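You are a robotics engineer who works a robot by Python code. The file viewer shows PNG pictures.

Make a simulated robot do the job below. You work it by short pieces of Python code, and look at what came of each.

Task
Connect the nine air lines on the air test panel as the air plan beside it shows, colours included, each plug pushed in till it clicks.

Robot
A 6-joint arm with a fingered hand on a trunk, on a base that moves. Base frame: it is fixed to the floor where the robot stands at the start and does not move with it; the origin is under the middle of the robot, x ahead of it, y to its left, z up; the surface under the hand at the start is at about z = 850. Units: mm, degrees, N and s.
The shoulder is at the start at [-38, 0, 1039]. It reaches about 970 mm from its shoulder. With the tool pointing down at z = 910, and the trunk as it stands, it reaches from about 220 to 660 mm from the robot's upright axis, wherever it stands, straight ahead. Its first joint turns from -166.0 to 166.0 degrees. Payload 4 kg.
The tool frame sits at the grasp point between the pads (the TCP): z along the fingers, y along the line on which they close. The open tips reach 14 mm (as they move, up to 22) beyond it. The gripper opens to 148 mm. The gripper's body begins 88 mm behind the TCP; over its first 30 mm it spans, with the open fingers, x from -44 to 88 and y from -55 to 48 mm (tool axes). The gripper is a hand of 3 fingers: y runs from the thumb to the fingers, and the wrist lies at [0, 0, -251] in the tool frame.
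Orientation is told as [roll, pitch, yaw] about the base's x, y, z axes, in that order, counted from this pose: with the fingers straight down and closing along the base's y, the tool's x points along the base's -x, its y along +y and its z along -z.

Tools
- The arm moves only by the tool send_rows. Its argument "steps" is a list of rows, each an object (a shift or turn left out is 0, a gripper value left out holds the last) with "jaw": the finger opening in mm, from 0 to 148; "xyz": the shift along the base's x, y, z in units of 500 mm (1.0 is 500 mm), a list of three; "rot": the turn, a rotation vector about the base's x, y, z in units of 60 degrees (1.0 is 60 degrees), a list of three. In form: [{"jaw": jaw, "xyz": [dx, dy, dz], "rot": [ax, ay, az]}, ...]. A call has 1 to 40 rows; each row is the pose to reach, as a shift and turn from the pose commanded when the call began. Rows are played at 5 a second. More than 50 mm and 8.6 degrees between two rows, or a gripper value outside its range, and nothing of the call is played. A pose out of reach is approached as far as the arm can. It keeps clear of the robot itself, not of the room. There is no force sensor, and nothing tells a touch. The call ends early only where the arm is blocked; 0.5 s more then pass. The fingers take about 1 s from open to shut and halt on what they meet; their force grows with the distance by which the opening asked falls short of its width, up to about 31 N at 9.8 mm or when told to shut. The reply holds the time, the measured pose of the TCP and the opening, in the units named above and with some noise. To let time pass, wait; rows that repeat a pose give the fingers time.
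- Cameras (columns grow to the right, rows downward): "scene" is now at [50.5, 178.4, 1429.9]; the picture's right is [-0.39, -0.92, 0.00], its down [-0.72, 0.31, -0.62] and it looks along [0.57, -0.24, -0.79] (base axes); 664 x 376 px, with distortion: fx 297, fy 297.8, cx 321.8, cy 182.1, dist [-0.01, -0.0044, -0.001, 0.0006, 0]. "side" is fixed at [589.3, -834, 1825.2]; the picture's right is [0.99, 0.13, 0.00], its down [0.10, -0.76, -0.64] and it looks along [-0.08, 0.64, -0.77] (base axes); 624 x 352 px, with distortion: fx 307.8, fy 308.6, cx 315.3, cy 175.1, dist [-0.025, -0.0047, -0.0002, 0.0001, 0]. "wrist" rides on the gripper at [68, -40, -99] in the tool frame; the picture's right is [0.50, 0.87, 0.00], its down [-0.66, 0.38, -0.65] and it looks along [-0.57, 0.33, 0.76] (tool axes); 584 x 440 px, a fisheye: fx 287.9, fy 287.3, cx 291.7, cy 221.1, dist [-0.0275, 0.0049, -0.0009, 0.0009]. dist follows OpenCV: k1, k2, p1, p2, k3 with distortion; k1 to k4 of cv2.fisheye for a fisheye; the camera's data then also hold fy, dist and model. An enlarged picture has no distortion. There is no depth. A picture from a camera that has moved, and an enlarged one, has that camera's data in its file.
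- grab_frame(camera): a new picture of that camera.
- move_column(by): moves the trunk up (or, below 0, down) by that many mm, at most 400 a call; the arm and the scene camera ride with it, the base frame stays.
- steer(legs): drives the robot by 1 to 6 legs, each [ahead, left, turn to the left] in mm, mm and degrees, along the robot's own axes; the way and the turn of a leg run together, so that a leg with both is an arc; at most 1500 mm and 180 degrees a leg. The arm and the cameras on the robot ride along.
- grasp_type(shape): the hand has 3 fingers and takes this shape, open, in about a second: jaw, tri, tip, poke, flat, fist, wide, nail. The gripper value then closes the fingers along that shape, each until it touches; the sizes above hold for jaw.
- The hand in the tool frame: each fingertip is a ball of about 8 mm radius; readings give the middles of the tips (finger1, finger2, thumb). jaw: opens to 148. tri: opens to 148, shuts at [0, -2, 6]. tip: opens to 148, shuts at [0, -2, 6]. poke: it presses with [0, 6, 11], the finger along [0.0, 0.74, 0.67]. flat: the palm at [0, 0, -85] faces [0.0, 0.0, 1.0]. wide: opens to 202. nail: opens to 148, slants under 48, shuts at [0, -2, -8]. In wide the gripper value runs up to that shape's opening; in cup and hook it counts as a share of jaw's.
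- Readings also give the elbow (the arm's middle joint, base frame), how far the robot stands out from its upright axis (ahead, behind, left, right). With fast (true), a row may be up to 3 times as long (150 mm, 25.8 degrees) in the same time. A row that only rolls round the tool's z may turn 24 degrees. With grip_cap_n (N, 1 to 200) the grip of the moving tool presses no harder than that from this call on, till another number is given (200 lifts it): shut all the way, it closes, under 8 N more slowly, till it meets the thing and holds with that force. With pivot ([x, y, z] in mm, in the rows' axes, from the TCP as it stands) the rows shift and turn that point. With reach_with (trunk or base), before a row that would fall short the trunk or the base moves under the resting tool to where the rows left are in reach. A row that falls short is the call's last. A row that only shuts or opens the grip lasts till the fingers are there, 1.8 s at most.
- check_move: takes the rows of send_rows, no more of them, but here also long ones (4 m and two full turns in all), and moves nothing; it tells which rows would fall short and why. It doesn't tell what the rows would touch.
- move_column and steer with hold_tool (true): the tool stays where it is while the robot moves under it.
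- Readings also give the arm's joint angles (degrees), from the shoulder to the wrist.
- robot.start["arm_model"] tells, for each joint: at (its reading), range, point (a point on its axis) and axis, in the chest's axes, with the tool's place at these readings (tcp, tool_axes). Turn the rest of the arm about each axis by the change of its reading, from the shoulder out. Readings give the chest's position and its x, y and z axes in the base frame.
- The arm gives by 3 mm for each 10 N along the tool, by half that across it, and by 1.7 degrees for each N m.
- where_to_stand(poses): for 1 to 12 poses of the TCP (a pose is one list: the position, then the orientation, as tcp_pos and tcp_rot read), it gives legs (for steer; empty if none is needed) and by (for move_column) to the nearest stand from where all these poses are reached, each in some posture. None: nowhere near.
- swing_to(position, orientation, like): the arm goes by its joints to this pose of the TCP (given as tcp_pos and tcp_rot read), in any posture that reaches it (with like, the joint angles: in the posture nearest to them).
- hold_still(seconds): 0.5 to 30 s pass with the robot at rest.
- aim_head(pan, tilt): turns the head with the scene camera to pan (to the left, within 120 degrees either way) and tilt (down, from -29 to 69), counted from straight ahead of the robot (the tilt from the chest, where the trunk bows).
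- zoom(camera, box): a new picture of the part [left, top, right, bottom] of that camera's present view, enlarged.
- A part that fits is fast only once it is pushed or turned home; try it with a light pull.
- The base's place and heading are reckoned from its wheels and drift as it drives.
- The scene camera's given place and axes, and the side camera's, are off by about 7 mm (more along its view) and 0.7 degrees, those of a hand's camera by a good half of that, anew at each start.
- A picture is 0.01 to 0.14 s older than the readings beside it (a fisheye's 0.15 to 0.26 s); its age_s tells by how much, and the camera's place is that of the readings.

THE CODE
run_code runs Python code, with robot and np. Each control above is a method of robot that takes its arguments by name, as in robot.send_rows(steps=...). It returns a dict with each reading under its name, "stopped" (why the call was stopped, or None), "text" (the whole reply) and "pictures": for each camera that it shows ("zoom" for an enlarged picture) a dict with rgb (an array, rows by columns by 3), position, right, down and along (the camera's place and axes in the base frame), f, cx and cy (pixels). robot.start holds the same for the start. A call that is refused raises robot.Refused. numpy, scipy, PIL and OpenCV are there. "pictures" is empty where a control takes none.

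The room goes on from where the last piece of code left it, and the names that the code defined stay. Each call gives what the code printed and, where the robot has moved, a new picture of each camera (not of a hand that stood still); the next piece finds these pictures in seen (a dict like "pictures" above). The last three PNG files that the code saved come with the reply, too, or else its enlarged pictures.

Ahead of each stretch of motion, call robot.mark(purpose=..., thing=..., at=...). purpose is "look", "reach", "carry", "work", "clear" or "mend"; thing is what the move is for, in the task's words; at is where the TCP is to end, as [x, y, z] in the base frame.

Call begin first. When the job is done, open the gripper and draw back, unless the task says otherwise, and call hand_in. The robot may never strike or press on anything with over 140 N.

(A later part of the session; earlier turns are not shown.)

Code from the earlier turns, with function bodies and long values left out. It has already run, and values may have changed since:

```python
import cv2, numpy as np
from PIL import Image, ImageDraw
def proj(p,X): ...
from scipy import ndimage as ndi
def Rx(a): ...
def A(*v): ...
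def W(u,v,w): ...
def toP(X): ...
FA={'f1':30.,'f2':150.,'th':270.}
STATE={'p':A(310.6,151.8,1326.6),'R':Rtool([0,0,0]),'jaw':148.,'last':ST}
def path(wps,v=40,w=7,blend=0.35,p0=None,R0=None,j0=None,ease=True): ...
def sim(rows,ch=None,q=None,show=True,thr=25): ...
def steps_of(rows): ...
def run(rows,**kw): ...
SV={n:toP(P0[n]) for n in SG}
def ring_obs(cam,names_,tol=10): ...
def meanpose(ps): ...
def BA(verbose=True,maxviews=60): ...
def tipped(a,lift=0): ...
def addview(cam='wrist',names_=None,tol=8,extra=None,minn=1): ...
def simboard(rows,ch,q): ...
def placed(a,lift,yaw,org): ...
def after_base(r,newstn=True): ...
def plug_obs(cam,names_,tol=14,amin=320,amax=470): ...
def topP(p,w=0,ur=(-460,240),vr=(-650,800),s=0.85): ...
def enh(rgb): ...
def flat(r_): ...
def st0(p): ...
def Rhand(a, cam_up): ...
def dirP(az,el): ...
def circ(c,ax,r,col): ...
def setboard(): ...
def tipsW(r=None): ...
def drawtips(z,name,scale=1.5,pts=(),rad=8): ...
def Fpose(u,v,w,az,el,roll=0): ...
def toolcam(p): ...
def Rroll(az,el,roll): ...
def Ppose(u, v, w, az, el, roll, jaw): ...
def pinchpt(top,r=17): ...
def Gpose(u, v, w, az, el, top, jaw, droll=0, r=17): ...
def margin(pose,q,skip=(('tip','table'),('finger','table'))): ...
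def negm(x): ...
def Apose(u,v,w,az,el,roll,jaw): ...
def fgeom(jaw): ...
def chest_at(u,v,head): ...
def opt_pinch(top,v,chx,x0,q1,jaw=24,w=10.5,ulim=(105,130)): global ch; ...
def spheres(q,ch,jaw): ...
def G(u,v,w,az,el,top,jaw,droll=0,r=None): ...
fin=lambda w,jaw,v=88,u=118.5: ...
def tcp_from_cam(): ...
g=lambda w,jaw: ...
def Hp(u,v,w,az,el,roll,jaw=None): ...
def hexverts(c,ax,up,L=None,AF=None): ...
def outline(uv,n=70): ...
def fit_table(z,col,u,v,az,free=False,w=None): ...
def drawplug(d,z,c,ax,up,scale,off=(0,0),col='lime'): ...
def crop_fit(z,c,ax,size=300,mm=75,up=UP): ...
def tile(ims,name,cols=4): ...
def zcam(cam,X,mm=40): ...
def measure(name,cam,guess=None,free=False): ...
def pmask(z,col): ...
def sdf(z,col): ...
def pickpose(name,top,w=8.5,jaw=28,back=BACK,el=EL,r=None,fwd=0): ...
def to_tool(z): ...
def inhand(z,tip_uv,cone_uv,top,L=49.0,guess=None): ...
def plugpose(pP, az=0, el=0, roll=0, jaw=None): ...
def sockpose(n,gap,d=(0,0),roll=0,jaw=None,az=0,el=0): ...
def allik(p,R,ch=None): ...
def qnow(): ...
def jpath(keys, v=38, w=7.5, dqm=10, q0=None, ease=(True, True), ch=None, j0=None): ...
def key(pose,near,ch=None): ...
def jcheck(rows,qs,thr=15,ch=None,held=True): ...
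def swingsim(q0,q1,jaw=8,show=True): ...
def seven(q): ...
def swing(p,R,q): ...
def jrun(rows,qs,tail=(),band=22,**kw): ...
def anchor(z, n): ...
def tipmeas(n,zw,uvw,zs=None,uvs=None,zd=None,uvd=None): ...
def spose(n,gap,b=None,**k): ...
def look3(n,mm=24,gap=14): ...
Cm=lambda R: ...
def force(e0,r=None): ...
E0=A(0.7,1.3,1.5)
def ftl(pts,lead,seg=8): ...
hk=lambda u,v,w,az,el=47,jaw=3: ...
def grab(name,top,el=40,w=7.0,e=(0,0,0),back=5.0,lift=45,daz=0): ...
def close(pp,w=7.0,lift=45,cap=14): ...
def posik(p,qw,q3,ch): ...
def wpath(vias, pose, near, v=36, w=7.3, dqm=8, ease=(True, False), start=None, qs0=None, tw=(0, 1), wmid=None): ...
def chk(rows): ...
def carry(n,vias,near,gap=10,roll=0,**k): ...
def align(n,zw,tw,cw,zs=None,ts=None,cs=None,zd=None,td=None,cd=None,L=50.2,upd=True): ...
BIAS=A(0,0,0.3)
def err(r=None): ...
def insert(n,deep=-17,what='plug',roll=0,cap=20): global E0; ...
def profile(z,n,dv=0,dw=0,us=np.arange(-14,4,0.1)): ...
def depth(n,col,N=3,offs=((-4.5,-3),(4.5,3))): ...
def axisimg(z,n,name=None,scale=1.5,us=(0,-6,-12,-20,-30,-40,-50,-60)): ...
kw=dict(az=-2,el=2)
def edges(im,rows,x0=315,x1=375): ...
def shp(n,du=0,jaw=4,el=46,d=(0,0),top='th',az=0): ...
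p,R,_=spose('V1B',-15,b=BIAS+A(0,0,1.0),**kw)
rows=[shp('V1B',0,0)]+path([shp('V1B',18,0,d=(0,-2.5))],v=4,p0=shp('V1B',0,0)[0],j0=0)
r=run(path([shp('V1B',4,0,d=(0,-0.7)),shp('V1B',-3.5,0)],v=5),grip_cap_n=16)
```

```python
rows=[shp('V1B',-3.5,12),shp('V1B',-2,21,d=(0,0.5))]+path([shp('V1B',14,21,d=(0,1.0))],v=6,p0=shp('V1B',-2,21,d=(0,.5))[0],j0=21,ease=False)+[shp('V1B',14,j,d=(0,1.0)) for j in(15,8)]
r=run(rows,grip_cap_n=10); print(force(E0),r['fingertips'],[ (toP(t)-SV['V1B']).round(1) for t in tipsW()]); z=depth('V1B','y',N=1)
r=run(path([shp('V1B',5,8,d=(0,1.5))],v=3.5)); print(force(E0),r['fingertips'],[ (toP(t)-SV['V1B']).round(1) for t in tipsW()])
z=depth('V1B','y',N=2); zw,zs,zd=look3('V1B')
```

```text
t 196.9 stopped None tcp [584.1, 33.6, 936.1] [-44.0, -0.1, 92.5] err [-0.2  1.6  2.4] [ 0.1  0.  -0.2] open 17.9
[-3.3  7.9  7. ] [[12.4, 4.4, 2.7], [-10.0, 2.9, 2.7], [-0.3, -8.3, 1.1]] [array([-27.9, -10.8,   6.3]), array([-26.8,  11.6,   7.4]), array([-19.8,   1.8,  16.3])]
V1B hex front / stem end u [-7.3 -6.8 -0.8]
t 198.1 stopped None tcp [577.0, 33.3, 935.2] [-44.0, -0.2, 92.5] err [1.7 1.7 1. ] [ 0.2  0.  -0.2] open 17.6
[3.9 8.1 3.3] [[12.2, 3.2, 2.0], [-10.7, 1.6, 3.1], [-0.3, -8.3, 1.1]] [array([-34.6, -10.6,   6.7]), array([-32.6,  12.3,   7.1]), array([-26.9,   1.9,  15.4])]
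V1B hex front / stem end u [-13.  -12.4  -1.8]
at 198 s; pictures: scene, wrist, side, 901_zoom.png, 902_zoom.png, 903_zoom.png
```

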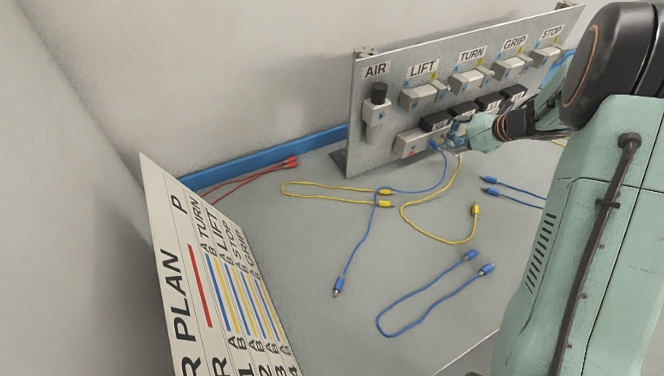

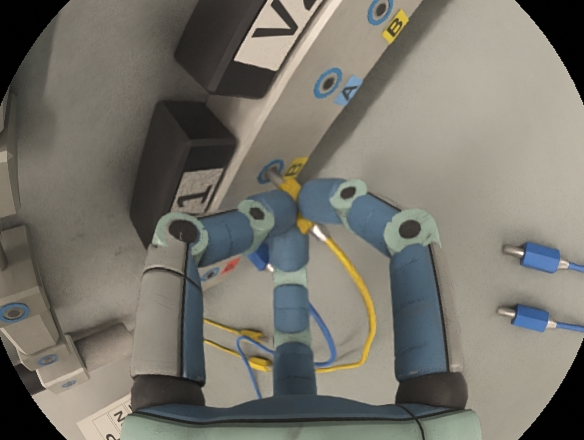

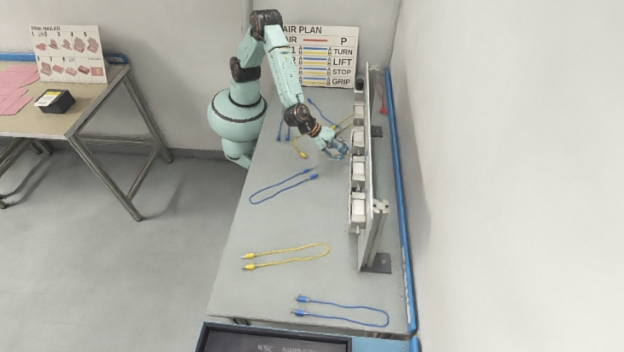

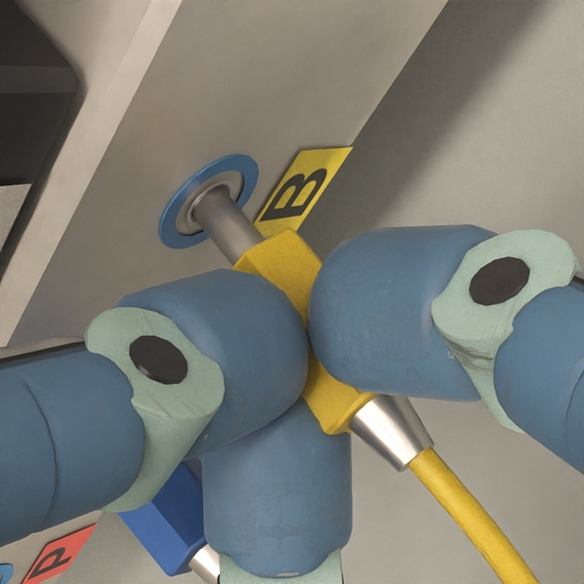

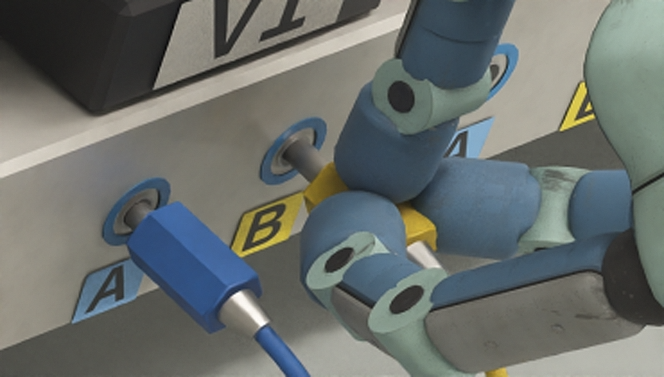

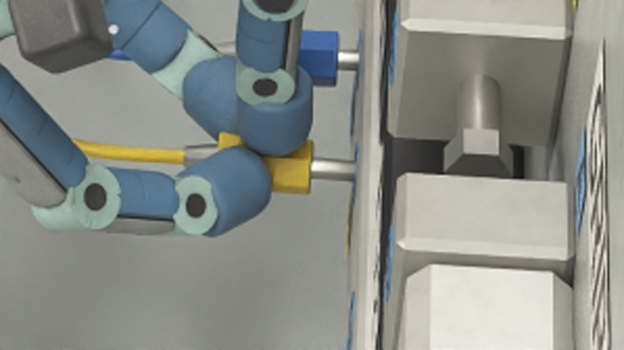

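```python
def pstate(n,col):
    z=zcam('side',W(*(SV[n]-A(8,0,0))),45); e=[]
    for dv,dw in((-4.5,-3),(4.5,3)):
        us,c=profile(z,n,dv,dw,us=np.arange(-20,4,0.05)); ch={'b':c[:,2]-c[:,0],'y':c[:,0]-c[:,2],'r':c[:,0]-c[:,1]}[col]; g=np.gradient(ndi.gaussian_filter1d(ch,6)); m=us<-1.0
        i=np.argmin(np.where(m,g,1e9)); w_=np.clip(-g[max(i-12,0):i+13],0,None)**2; e.append((us[max(i-12,0):i+13]*w_).sum()/w_.sum())
    uf=np.mean(e); ts=np.arange(-12,12,0.05); P=np.array([W(*(SV[n]+A(uf-1.8,0.72*t,0.69*t))) for t in ts]); uv=proj(z,P)
    c=np.stack([ndi.map_coordinates(z['rgb'][...,k].astype(float),[uv[:,1],uv[:,0]],order=1) for k in range(3)],1); ch={'b':c[:,2]-c[:,0],'y':c[:,0]-c[:,2],'r':c[:,0]-c[:,1]}[col]
    on=ts[ch>35]; return uf,e[1]-e[0],(0.5*(on.min()+on.max()) if len(on) else np.nan),z
LOG=[]
def logrow(n,col,lab):
    r=STATE['last']; uf,dd,lat,z=pstate(n,col); tp=toP(np.array(r['tcp_pos']))-SV[n]; cp=toP(STATE['p'])-SV[n]
    LOG.append((lab,cp,tp,uf,lat,z['rgb'])); print('%6s cmd %6.1f tcp %6.1f err'%(lab,cp[0],tp[0]),(tp-cp).round(1),'hex %6.2f tilt %5.2f lat %5.2f  cmd-hex %6.2f'%(uf,dd,lat,cp[0]-uf),np.round(r['fingertips'],1)[:,1]); return z
robot.mark(purpose='work',thing='yellow plug into V1 B',at=shp('V1B',14)[0].tolist())
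logrow('V1B','y','start')
for du in np.arange(6.5,21,1.25):
    r=robot.send_rows(steps=steps_of([shp('V1B',du,8,d=(-1.0,0.6))]),grip_cap_n=14); STATE.update(p=shp('V1B',du,8,d=(-1.0,0.6))[0],last=r); z=logrow('V1B','y',du)
```

```text
start cmd  -35.5 tcp  -33.7 err [1.8 1.6 1. ] hex -12.86 tilt  0.45 lat  0.78  cmd-hex -22.60 [ 3.2  1.6 -8.3]
   6.5 cmd  -34.0 tcp  -34.2 err [-0.3  1.8  1.9] hex -12.93 tilt  0.34 lat  1.23  cmd-hex -21.03 [ 3.1  1.6 -5.9]
  7.75 cmd  -32.7 tcp  -32.4 err [0.4 0.8 1.3] hex -11.84 tilt  0.30 lat  0.78  cmd-hex -20.87 [ 3.1  1.6 -5.9]
   9.0 cmd  -31.5 tcp  -31.6 err [-0.1  1.  -0.5] hex -11.07 tilt  0.34 lat  0.80  cmd-hex -20.39 [ 3.1  1.6 -5.9]
 10.25 cmd  -30.2 tcp  -30.3 err [-0.1  1.4  2.2] hex -10.12 tilt  0.26 lat  0.90  cmd-hex -20.09 [ 3.1  1.6 -5.9]
  11.5 cmd  -29.0 tcp  -29.9 err [-1.   1.4  2.1] hex -10.11 tilt  0.21 lat  0.85  cmd-hex -18.85 [ 3.1  1.6 -5.9]
 12.75 cmd  -27.7 tcp  -28.9 err [-1.2  2.   0.9] hex  -8.06 tilt  0.00 lat  0.53  cmd-hex -19.66 [ 3.1  1.6 -5.9]
  14.0 cmd  -26.5 tcp  -28.0 err [-1.5  0.1  1.3] hex  -7.55 tilt  0.09 lat  0.53  cmd-hex -18.91 [ 3.1  3.9 -5.9]
 15.25 cmd  -25.2 tcp  -25.5 err [-0.3  1.4  1.7] hex  -6.53 tilt  0.24 lat  0.68  cmd-hex -18.69 [ 3.1  3.9 -5.9]
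  16.5 cmd  -24.0 tcp  -25.1 err [-1.2  1.6  1.7] hex  -6.26 tilt -0.01 lat  0.63  cmd-hex -17.71 [ 3.1  3.9 -5.9]
 17.75 cmd  -22.7 tcp  -25.0 err [-2.3  1.7  1.7] hex  -6.21 tilt -0.03 lat  0.65  cmd-hex -16.50 [ 3.1  3.9 -5.9]
  19.0 cmd  -21.5 tcp  -24.2 err [-2.7  0.5  1.4] hex  -5.84 tilt  0.21 lat  0.58  cmd-hex -15.63 [ 3.8  3.9 -5. ]
 20.25 cmd  -20.2 tcp  -23.2 err [-3.   2.2  1.5] hex  -5.60 tilt  0.05 lat  0.53  cmd-hex -14.62 [ 3.8  3.9 -5. ]
at 204 s; pictures: scene, wrist, side, 925_zoom.png, 927_zoom.png, 929_zoom.png
```

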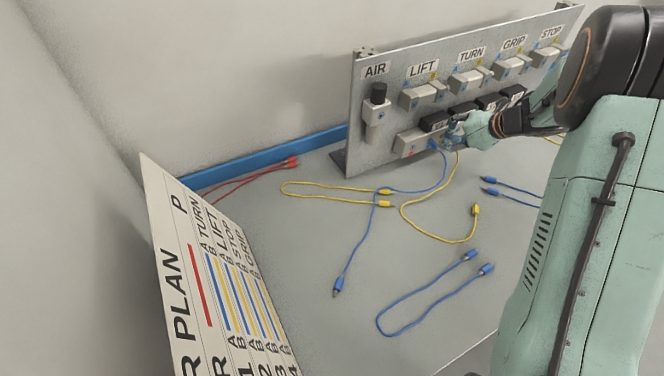

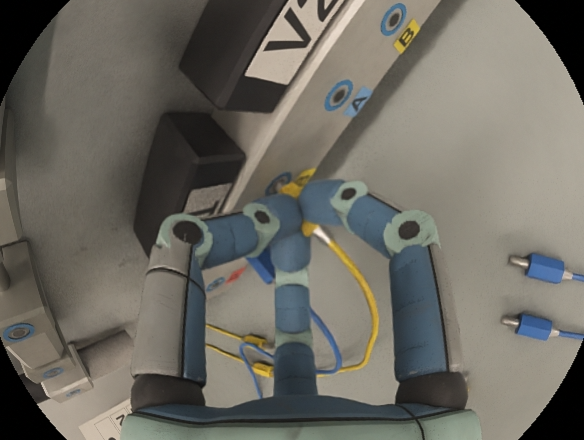

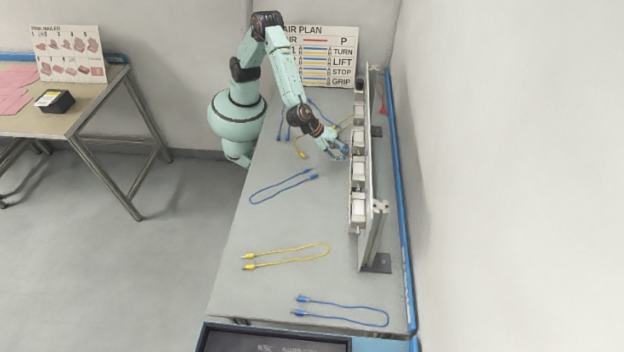

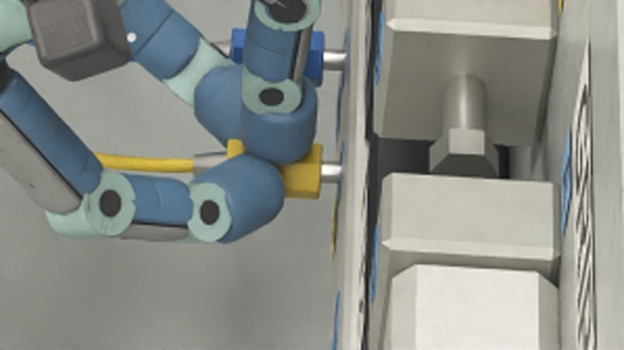

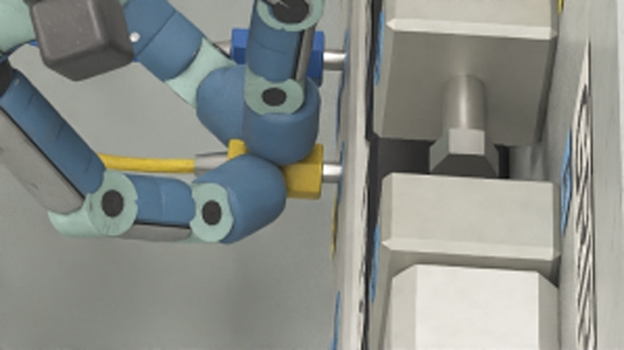

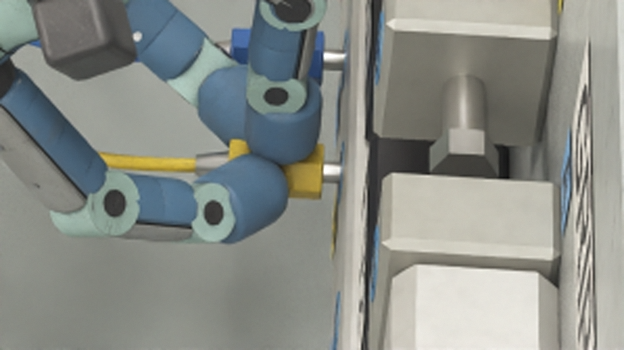

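```python
def step(ps,**k):
    r=robot.send_rows(steps=steps_of([ps]),**k); STATE.update(p=ps[0],R=ps[1],jaw=ps[2],last=r); return r
du=20.25; u0=LOG[-1][3]
for dv,dw in[(0,1.3),(1.3,0),(0,-1.3),(-1.3,0),(0,0)]:
    step(shp('V1B',du+max(0,LOG[-1][3]-u0),8,d=(-1.0+dv,0.6+dw))); z=logrow('V1B','y','%g,%g'%(dv,dw))
print('blue',pstate('V1A','b')[:3])
```

```text
0,1.3 cmd  -20.2 tcp  -23.7 err [-3.5 -0.1  0.8] hex  -5.41 tilt  0.30 lat  0.58  cmd-hex -14.80 [ 3.8  3.9 -5. ]
 1.3,0 cmd  -20.0 tcp  -23.0 err [-3.  -0.3  1.6] hex  -3.11 tilt -3.93 lat   nan  cmd-hex -16.92 [ 3.8  3.9 -5. ]
0,-1.3 cmd  -17.7 tcp  -21.8 err [-4.   0.5  1.7] hex  -5.05 tilt  0.12 lat -0.97  cmd-hex -12.68 [ 3.8  3.9 -5. ]
-1.3,0 cmd  -19.7 tcp  -21.8 err [-2.1  1.4  0.5] hex  -4.80 tilt  0.08 lat -1.55  cmd-hex -14.87 [ 3.8  3.9 -5. ]
   0,0 cmd  -19.4 tcp  -21.8 err [-2.4  0.2  0.5] hex  -4.80 tilt  0.09 lat -1.52  cmd-hex -14.62 [ 3.8  3.9 -5. ]
blue (np.float64(-8.091925148661247), np.float64(-3.746172233972434), nan)
at 207 s; pictures: scene, wrist, side, 938_zoom.png, 940_zoom.png, 941_zoom.png
```

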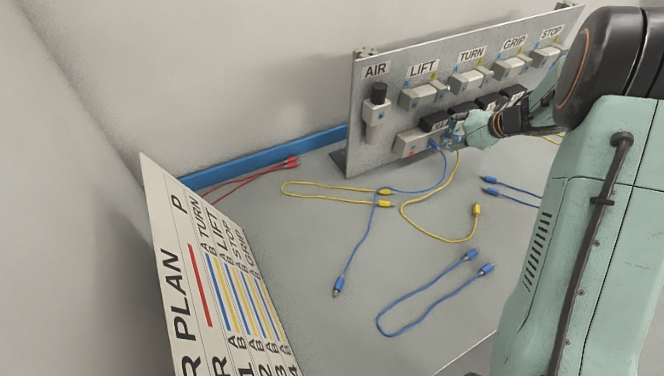

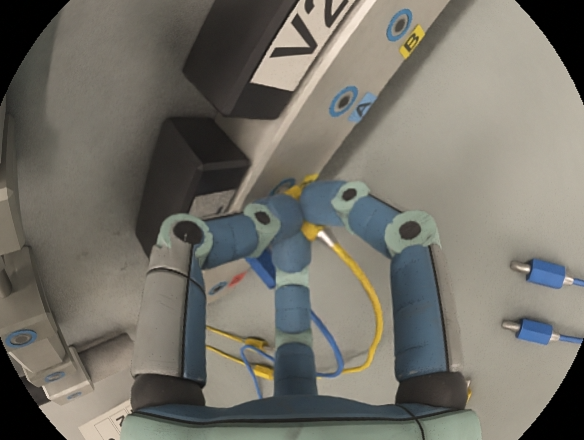

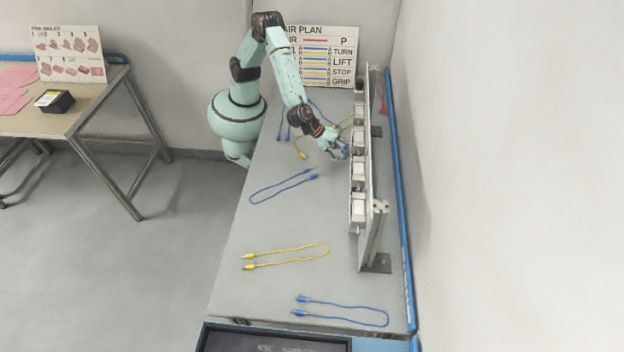

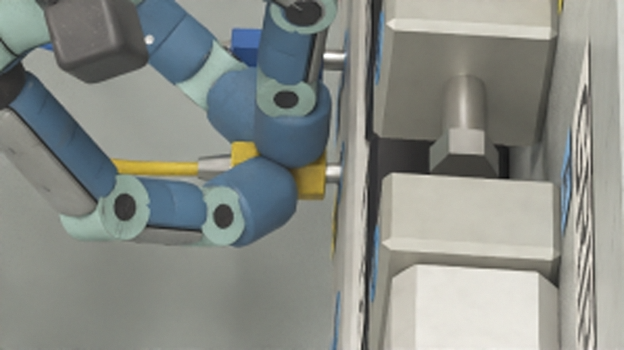

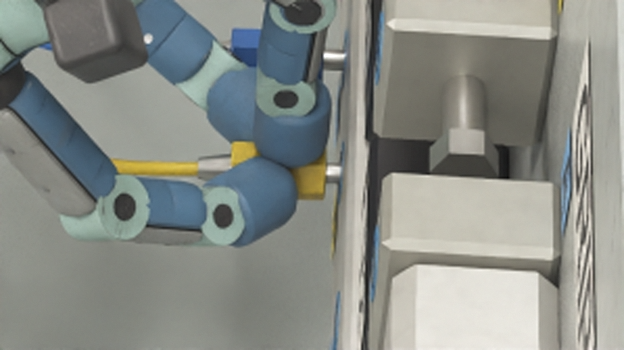

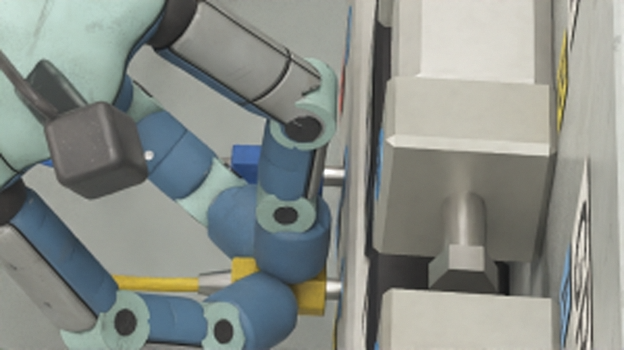

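```python
def pstate(n,col,offs=((-4.0,-3),(-1.5,-1))):
    z=zcam('side',W(*(SV[n]-A(8,0,0))),45); e=[]
    for dv,dw in offs:
        us,c=profile(z,n,dv,dw,us=np.arange(-20,4,0.05)); ch={'b':c[:,2]-c[:,0],'y':c[:,0]-c[:,2],'r':c[:,0]-c[:,1]}[col]; g=np.gradient(ndi.gaussian_filter1d(ch,6)); m=us<(-1.0 if col=='b' else 0.5)
        i=np.argmin(np.where(m,g,1e9)); w_=np.clip(-g[max(i-12,0):i+13],0,None)**2; e.append((us[max(i-12,0):i+13]*w_).sum()/w_.sum())
    return e[0],e[1]-e[0],np.nan,z
for du in (22.3,23.6,24.9):
    step(shp('V1B',du,8,d=(-1.0,0.2)),grip_cap_n=18); z=logrow('V1B','y',du)
zw,zs,zd=look3('V1B')
```

```text
22.3 cmd  -18.2 tcp  -21.6 err [-3.4  0.3  0.7] hex  -4.80 tilt  0.06 lat   nan  cmd-hex -13.37 [ 3.8  3.9 -4.1]
  23.6 cmd  -16.9 tcp  -20.3 err [-3.4  0.4  1.1] hex  -4.65 tilt  0.01 lat   nan  cmd-hex -12.22 [ 3.8  3.9 -3.3]
  24.9 cmd  -15.6 tcp  -18.5 err [-2.9 -0.1  2.2] hex  -3.91 tilt  0.06 lat   nan  cmd-hex -11.65 [ 3.8  3.9 -3.3]
at 208 s; pictures: scene, wrist, side, 952_zoom.png, 953_zoom.png, 954_zoom.png
```

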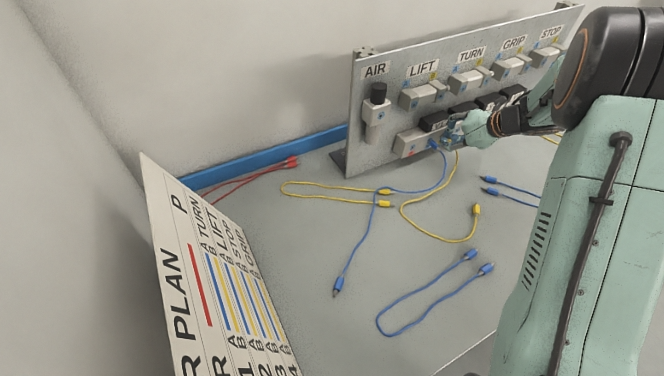

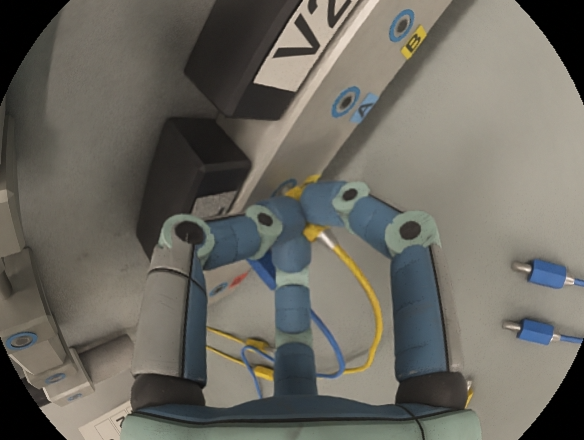

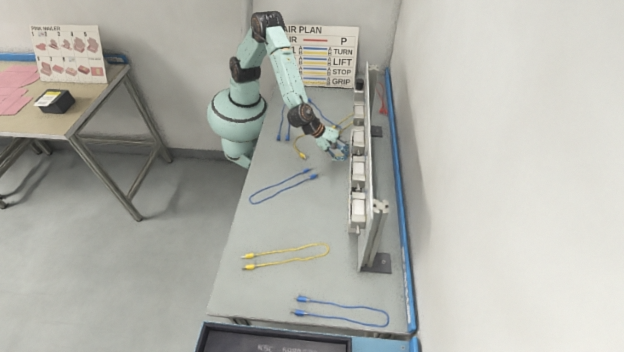

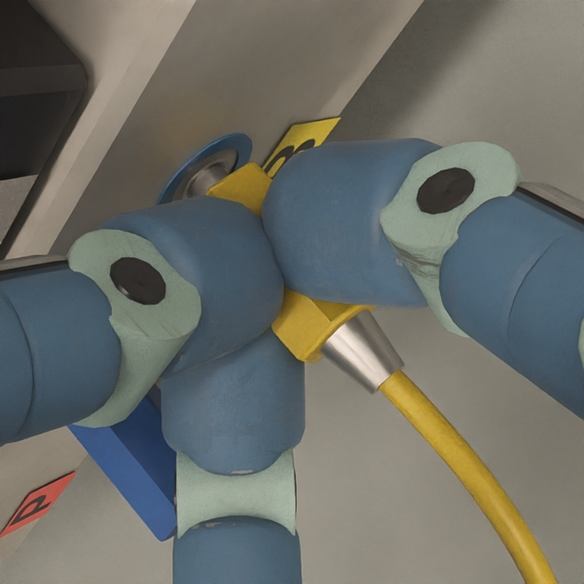

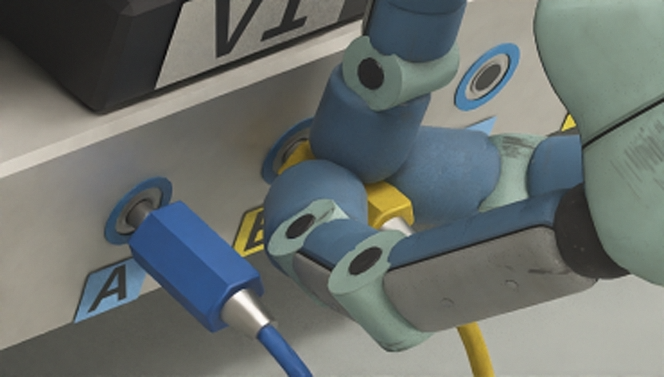

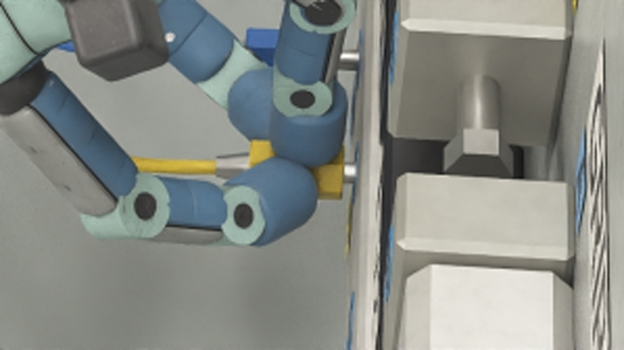

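```python
D=(-0.6,0.0)
rows=[shp('V1B',20,8,d=(-1,0.5)),shp('V1B',17,14,d=(-1,0.5)),shp('V1B',13,20,d=(-1,0.5)),shp('V1B',7,20,d=(-1,0.5)),shp('V1B',1.5,18,d=D),shp('V1B',1.8,10,d=D),shp('V1B',2.5,4,d=D)]
r=run(rows,grip_cap_n=14); z=logrow('V1B','y','sh'); print([ (toP(t)-SV['V1B']).round(1) for t in tipsW()])
for du in (5,7,9,11,13):
    step(shp('V1B',du,4,d=(D[0],D[1]-0.15*(du-4))),grip_cap_n=20); z=logrow('V1B','y',du)
zw,zs,zd=look3('V1B')
```

```text
t 210.7 stopped None tcp [574.2, 32.5, 933.5] [-44.1, -0.1, 92.6] err [1.4 1.6 0.8] [ 0.1 -0.1 -0.1] open 13.5
    sh cmd  -38.0 tcp  -36.5 err [1.5 1.5 0.8] hex  -3.65 tilt  0.20 lat   nan  cmd-hex -34.31 [ 4.4  3.8 -9.3]
[array([-37. ,  -9.7,   2.9]), array([-37.4,   8.7,   4.1]), array([-27.2,   0.9,  12.4])]
     5 cmd  -35.5 tcp  -35.3 err [0.1 0.9 1.6] hex  -3.60 tilt  0.17 lat   nan  cmd-hex -31.86 [ 6.   5.3 -7.8]
     7 cmd  -33.5 tcp  -34.5 err [-1.   2.   2.4] hex  -3.47 tilt  0.08 lat   nan  cmd-hex -30.00 [ 6.   5.3 -7.8]
     9 cmd  -31.5 tcp  -34.8 err [-3.3  2.3  2.8] hex  -3.26 tilt  0.19 lat   nan  cmd-hex -28.21 [ 6.   5.9 -7.8]
    11 cmd  -29.5 tcp  -34.3 err [-4.8  2.4  3.4] hex  -3.22 tilt  0.17 lat   nan  cmd-hex -26.25 [ 7.   7.  -7.8]
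    13 cmd  -27.5 tcp  -33.4 err [-6.   0.8  4.7] hex  -3.11 tilt  0.21 lat   nan  cmd-hex -24.35 [ 7.   7.9 -7.8]
at 214 s; pictures: scene, wrist, side, 971_zoom.png, 972_zoom.png, 973_zoom.png
```

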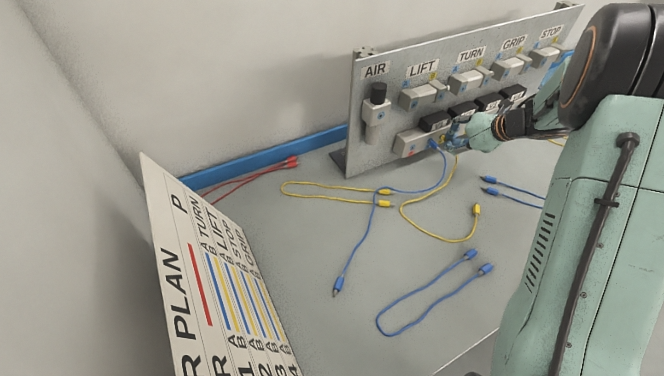

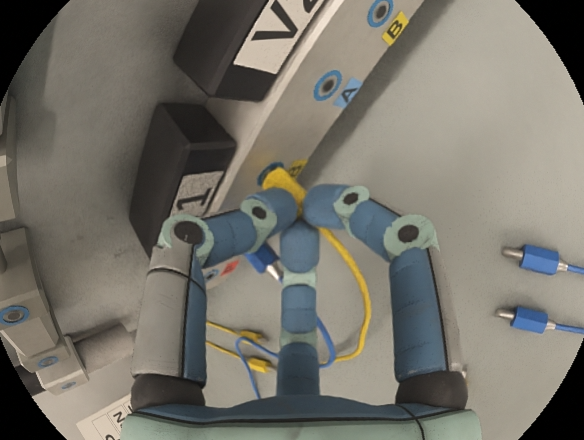

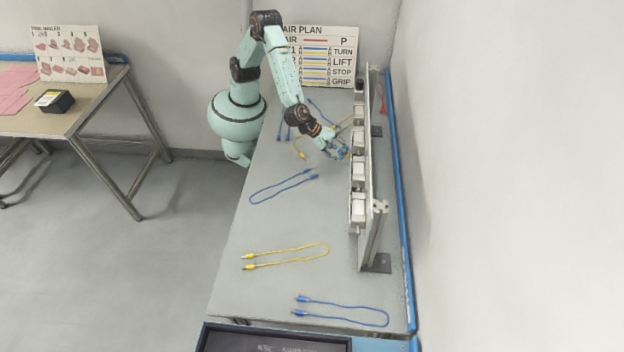

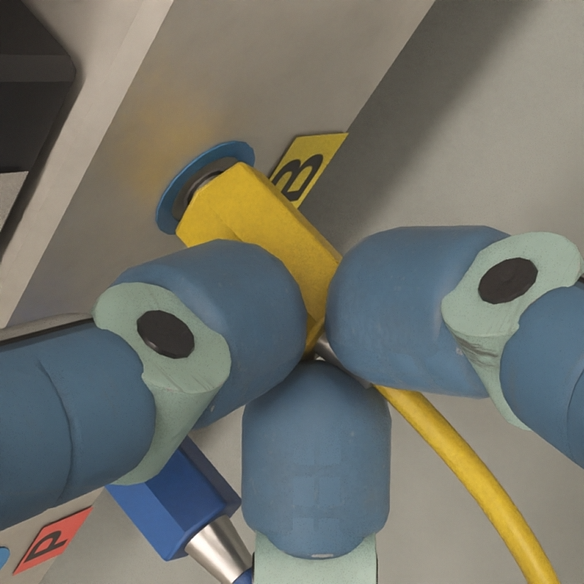

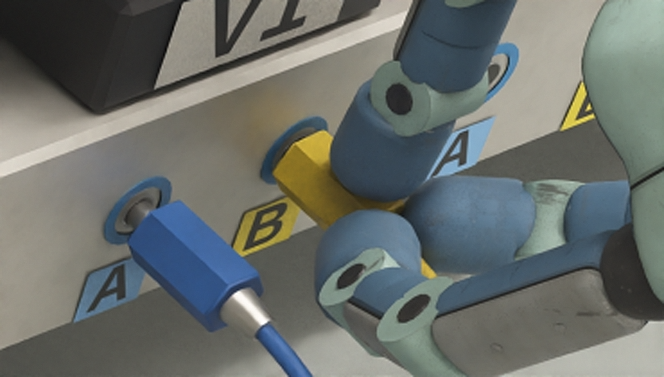

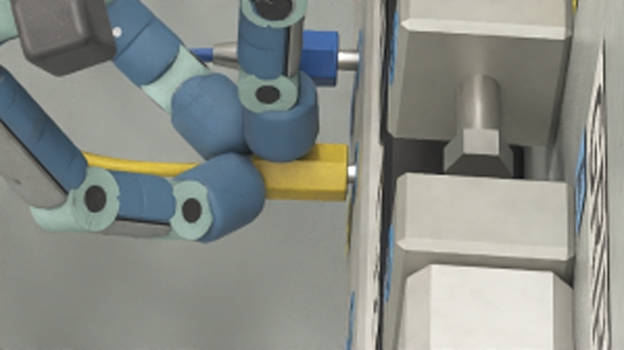

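```python
for dv,dw in[(0,2),(-2,0),(0,-2),(2,0),(0,0)]:
    step(shp('V1B',13,4,d=(D[0]+dv,D[1]-1.35+dw))); z=logrow('V1B','y','%g,%g'%(dv,dw))
tile([Image.fromarray(l[5]).crop((230,120,390,230)).resize((480,330),Image.BICUBIC) for l in LOG[-6:]],'a.png',3)
```

```text
0,2 cmd  -27.5 tcp  -30.3 err [-2.8  0.5  2.5] hex  -1.37 tilt  0.19 lat   nan  cmd-hex -26.09 [ 7.3  7.4 -7.8]
  -2,0 cmd  -27.5 tcp  -30.9 err [-3.4  2.   2.6] hex  -1.07 tilt  0.16 lat   nan  cmd-hex -26.39 [ 6.9  6.5 -7.8]
  0,-2 cmd  -27.5 tcp  -30.2 err [-2.7  0.5  4.7] hex  -1.06 tilt  0.13 lat   nan  cmd-hex -26.41 [ 6.2  6.5 -9.7]
   2,0 cmd  -27.5 tcp  -29.8 err [-2.4 -0.9  4.6] hex  -1.12 tilt  0.15 lat   nan  cmd-hex -26.35 [ 7.1  5.9 -7.9]
   0,0 cmd  -27.5 tcp  -31.0 err [-3.6  1.3  4.6] hex  -1.09 tilt  0.13 lat   nan  cmd-hex -26.37 [ 7.1  5.9 -7.9]
at 218 s; pictures: scene, wrist, side, a.png
```

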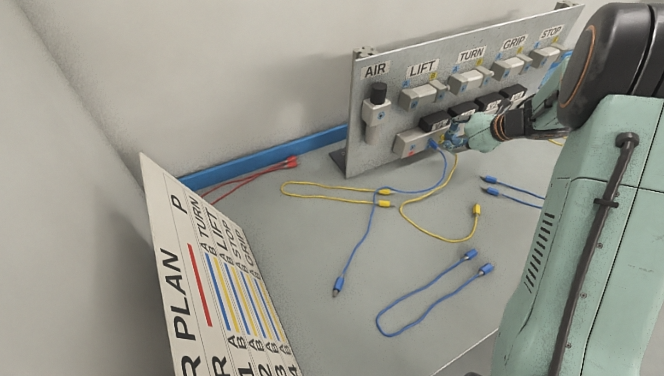

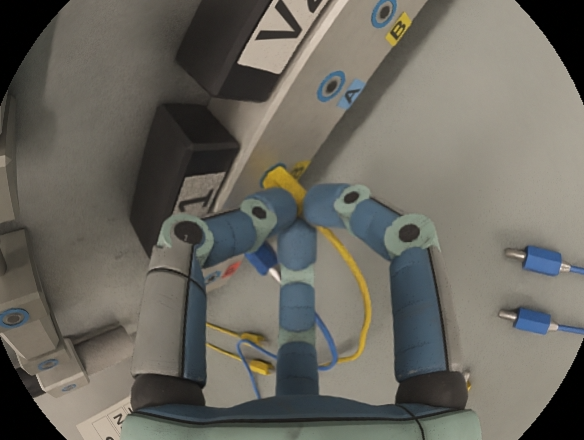

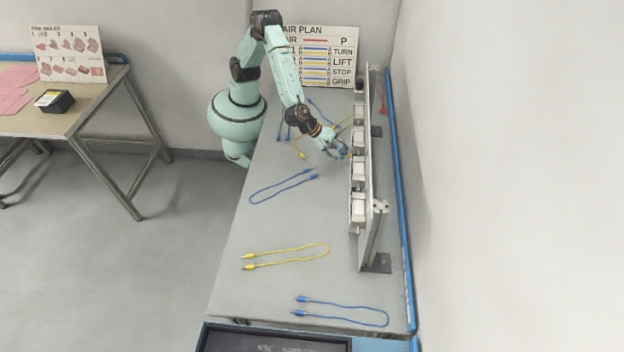

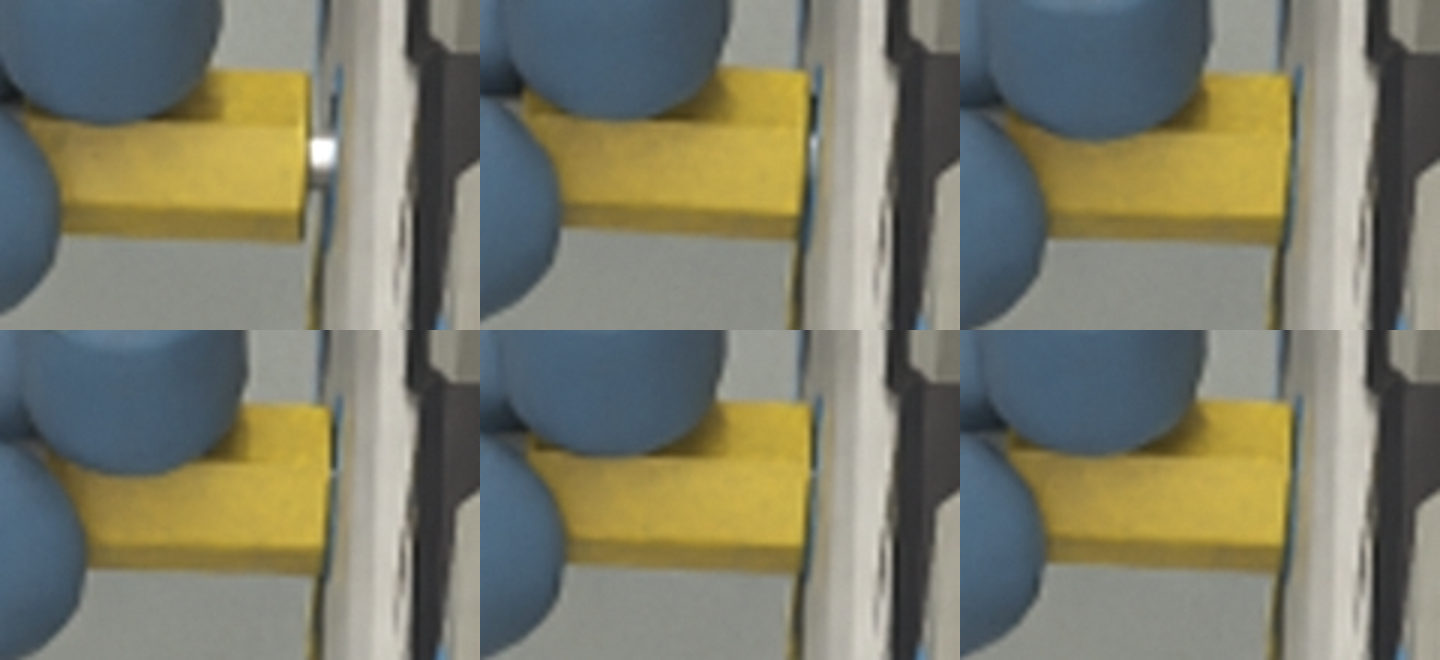

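```python
robot.mark(purpose='work',thing='light pull on the yellow plug in V1 B',at=shp('V1B',10)[0].tolist())
D=(-0.8,0.5)
rows=[shp('V1B',8,10,d=D),shp('V1B',7,18,d=D),shp('V1B',11,21,d=D),shp('V1B',17,20,d=D),shp('V1B',18.5,14,d=D),shp('V1B',19,8,d=D)]
r=run(rows,grip_cap_n=10); z=logrow('V1B','y','grip'); print([ (toP(t)-SV['V1B']).round(1) for t in tipsW()])
r=run(path([shp('V1B',11,8,d=(D[0],1.0))],v=3.5)); z=logrow('V1B','y','pull'); print([ (toP(t)-SV['V1B']).round(1) for t in tipsW()])
zw,zs,zd=look3('V1B')
```

```text
t 220.4 stopped None tcp [587.9, 31.2, 934.0] [-44.1, -0.1, 92.6] err [-1.4 -0.3  0.8] [ 0.1 -0.1 -0.1] open 16.1
  grip cmd  -21.5 tcp  -22.9 err [-1.4 -0.2  0.8] hex  -1.03 tilt  0.22 lat   nan  cmd-hex -20.43 [  7.3   6.9 -10.7]
[array([-24.5, -15.7,   0.4]), array([-24.6,  12.1,   1. ]), array([-12.1,  -1.1,  13.5])]
t 221.8 stopped None tcp [585.0, 33.3, 933.6] [-44.3, 0.0, 92.7] err [ 3.7  2.2 -0.1] [ 0.  -0.3  0. ] open 14.1
  pull cmd  -29.5 tcp  -25.7 err [ 3.8  2.  -0.1] hex  -1.25 tilt  0.33 lat   nan  cmd-hex -28.22 [  5.9   4.9 -10.4]
[array([-25.7, -12.5,   0.4]), array([-25.5,  13.8,   1.6]), array([-15.7,   1.7,  13.5])]
at 222 s; pictures: scene, wrist, side, 993_zoom.png, 994_zoom.png, 995_zoom.png
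```

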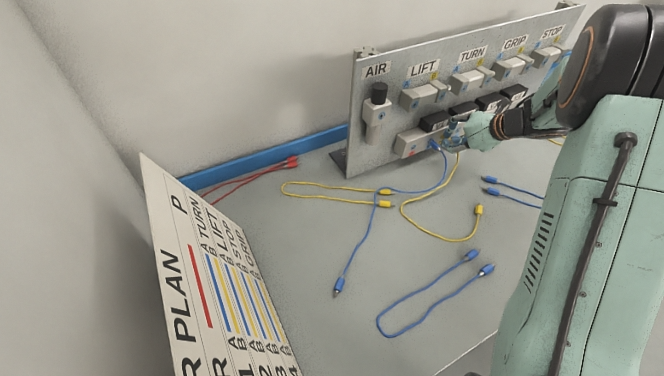

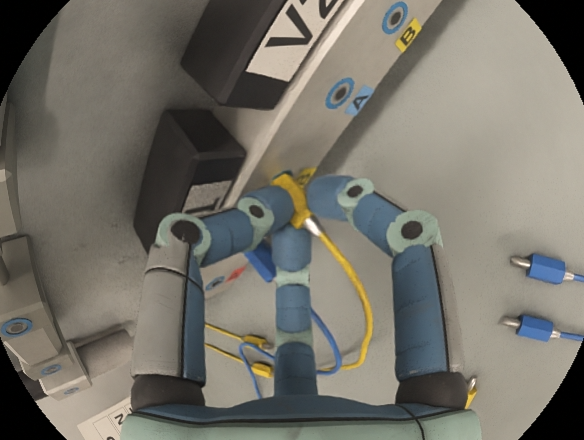

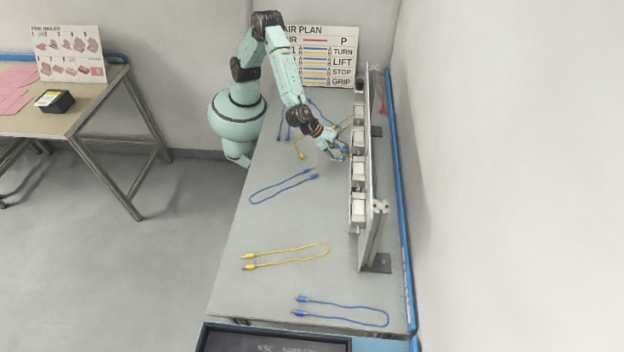

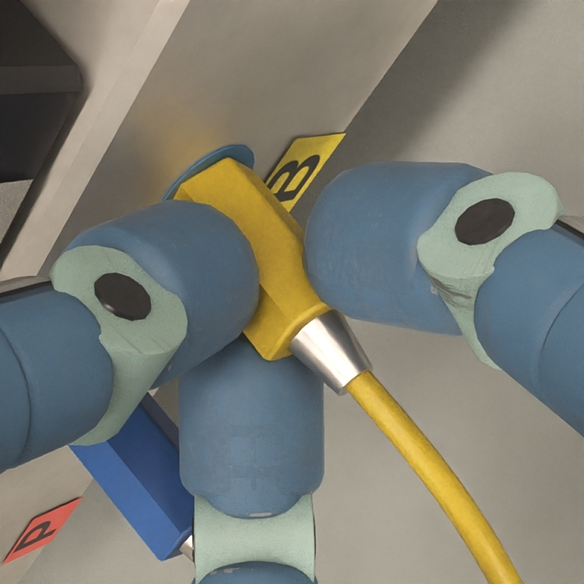

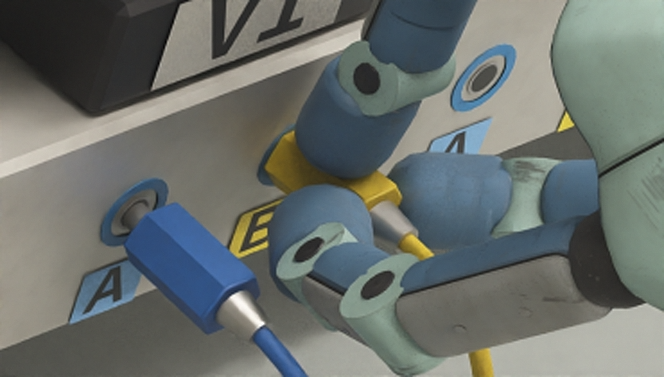

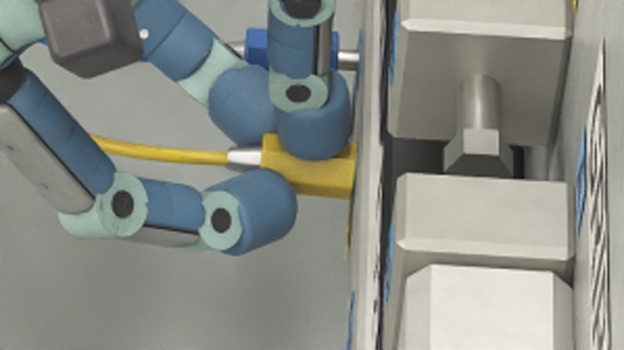

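```python
robot.mark(purpose='clear',thing='yellow plug in V1 B',at=shp('V1B',-8,d=(0,28))[0].tolist())
rows=[shp('V1B',14,14,d=(-0.8,1)),shp('V1B',11,21,d=(-0.8,4))]
rows+=path([shp('V1B',-2,22,d=(2,26))],v=16,p0=rows[-1][0],j0=21,ease=False); r=run(rows)
robot.mark(purpose='mend',thing='blue plug in V1 A, not yet home',at=shp('V1A',7)[0].tolist())
D=(0,0.7)
rows=path([shp('V1A',-6,22,d=(0,28)),shp('V1A',-2,20,d=(0,8)),shp('V1A',-1,17,d=D)],v=16)+[shp('V1A',-0.5,10,d=D),shp('V1A',0.5,4,d=D)]
sim(rows); r=run(rows,grip_cap_n=14); z=logrow('V1A','b','sh'); print([ (toP(t)-SV['V1A']).round(1) for t in tipsW()])
zw,zs,zd=look3('V1A')
```

```text
t 223.1 stopped None tcp [567.4, 34.8, 958.6] [-44.1, -0.1, 92.5] err [-0.8  1.5 -0.1] [ 0.1 -0.1 -0.2] open 21.4
8 rows; ik err 0.0 max dq 2 limit margin 39 min|q5| 41 q [  50.6   23.   107.9 -100.2  -41.2 -114.6] [(17, 'tip-manif', 5), (20, 'tip-valves', 0), (22, 'finger-valves', 4), (23, 'finger-manif', 5)]
t 226.1 stopped None tcp [567.4, 76.7, 934.6] [-44.1, 0.0, 92.6] err [-1.4  1.3  1.2] [ 0.  -0.1 -0.1] open 11.6
    sh cmd  -40.0 tcp  -41.3 err [-1.3  1.3  1.2] hex  -6.69 tilt  0.14 lat   nan  cmd-hex -33.28 [ 4.5  4.5 -8. ]
[array([-41.4,  -7.5,   3.5]), array([-42.4,   8.2,   4.5]), array([-33.4,   1. ,  13.2])]
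at 226 s; pictures: scene, wrist, side, 1003_zoom.png, 1004_zoom.png, 1005_zoom.png
```

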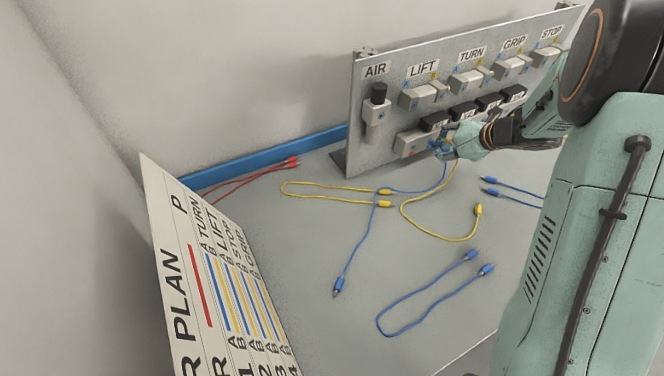

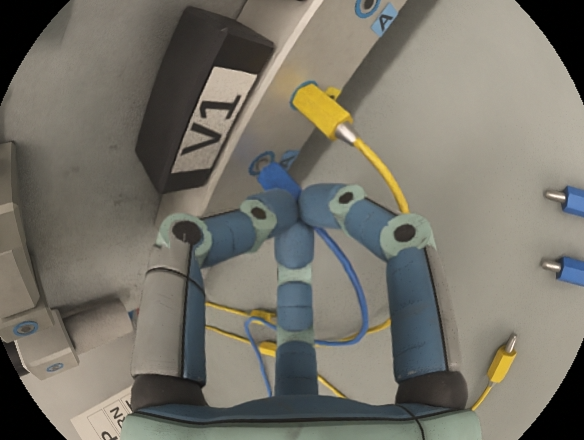

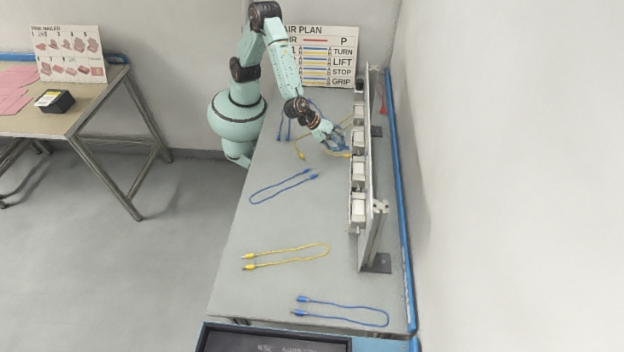

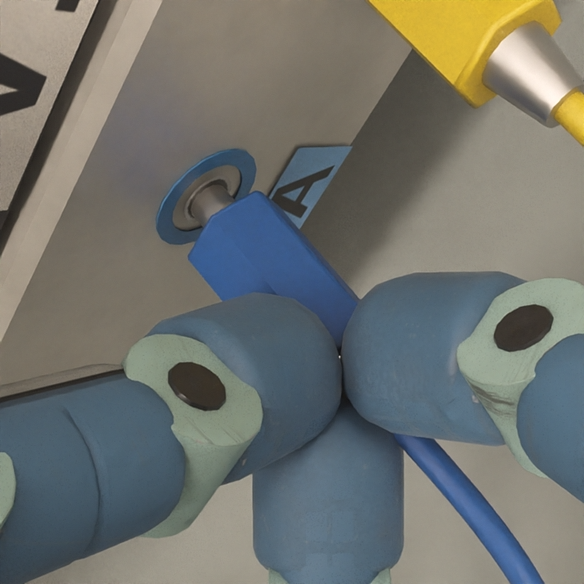

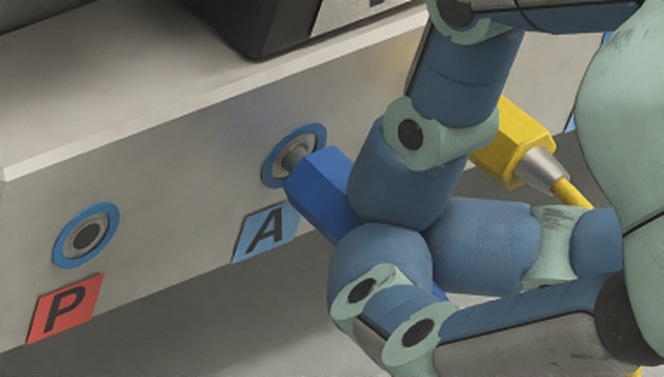

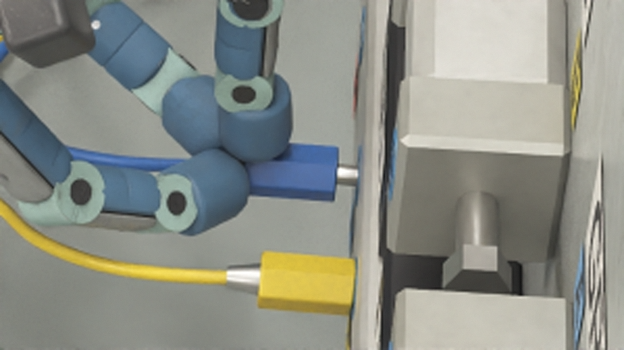

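```python
robot.mark(purpose='work',thing='press the blue plug home in V1 A',at=shp('V1A',7)[0].tolist())
def press(n,col,pose,u_ref,over=8.0,D=(0,0),rad=1.7,maxn=12,cap=20,first=None):
    # pose(du,d): du=0 is the unloaded pose with the hex front at u_ref
    uf=pstate(n,col)[0]; seq=[(0,0),(0,1),(-1,0),(0,-1),(1,0)]+[(0,1.4),(-1.4,0),(0,-1.4),(1.4,0)]*2
    for i,(a,b) in enumerate(seq[:maxn]):
        ps=pose(over+uf-u_ref,(D[0]+a*rad,D[1]+b*rad))
        if i==0: run(path([ps],v=3.5,ease=False),grip_cap_n=cap)
        else: step(ps)
        logrow(n,col,'%g,%g'%(a,b)); uf=LOG[-1][3]
        if uf>-1.45: return True
    return False
ok=press('V1A','b',lambda du,d:shp('V1A',du,4,d=d),-8.0,over=8.0,D=(0,0.2),maxn=9); print(ok)
zw,zs,zd=look3('V1A')
```

```text
t 226.9 stopped None tcp [570.5, 76.7, 935.3] [-43.8, 0.0, 92.5] err [-7.1  0.8  2.4] [-0.   0.2 -0.2] open 11.0
   0,0 cmd  -31.1 tcp  -38.2 err [-7.1  1.2  2.4] hex  -5.96 tilt -0.33 lat   nan  cmd-hex -25.14 [ 6.8  7.3 -8. ]
   0,1 cmd  -30.4 tcp  -35.2 err [-4.8  1.8  2.1] hex  -5.96 tilt -0.33 lat   nan  cmd-hex -24.47 [ 8.6  7.8 -8. ]
  -1,0 cmd  -30.4 tcp  -36.5 err [-6.1  3.3  3.4] hex  -5.94 tilt -0.26 lat   nan  cmd-hex -24.49 [ 8.   7.7 -8. ]
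  0,-1 cmd  -30.4 tcp  -36.4 err [-6.   2.2  2.7] hex  -5.95 tilt -0.25 lat   nan  cmd-hex -24.45 [ 8.   7.1 -8. ]
   1,0 cmd  -30.4 tcp  -36.2 err [-5.8  0.8  2.2] hex  -5.92 tilt -0.32 lat   nan  cmd-hex -24.50 [ 8.1  7.1 -8. ]
 0,1.4 cmd  -30.4 tcp  -34.8 err [-4.4  1.9  0.8] hex  -5.89 tilt -0.25 lat   nan  cmd-hex -24.50 [ 9.1  8.2 -8. ]
-1.4,0 cmd  -30.4 tcp  -35.4 err [-5.1  0.   3. ] hex  -5.54 tilt -0.19 lat   nan  cmd-hex -24.81 [ 9.   7.8 -8. ]
0,-1.4 cmd  -30.0 tcp  -36.1 err [-6.1  1.2  4. ] hex  -5.58 tilt -0.16 lat   nan  cmd-hex -24.43 [ 6.8  7.1 -8. ]
 1.4,0 cmd  -30.0 tcp  -35.0 err [-5.  -0.3  2.7] hex  -5.48 tilt -0.27 lat   nan  cmd-hex -24.57 [ 7.3  6.9 -8. ]
False
at 232 s; pictures: scene, wrist, side, 1029_zoom.png, 1030_zoom.png, 1031_zoom.png
```

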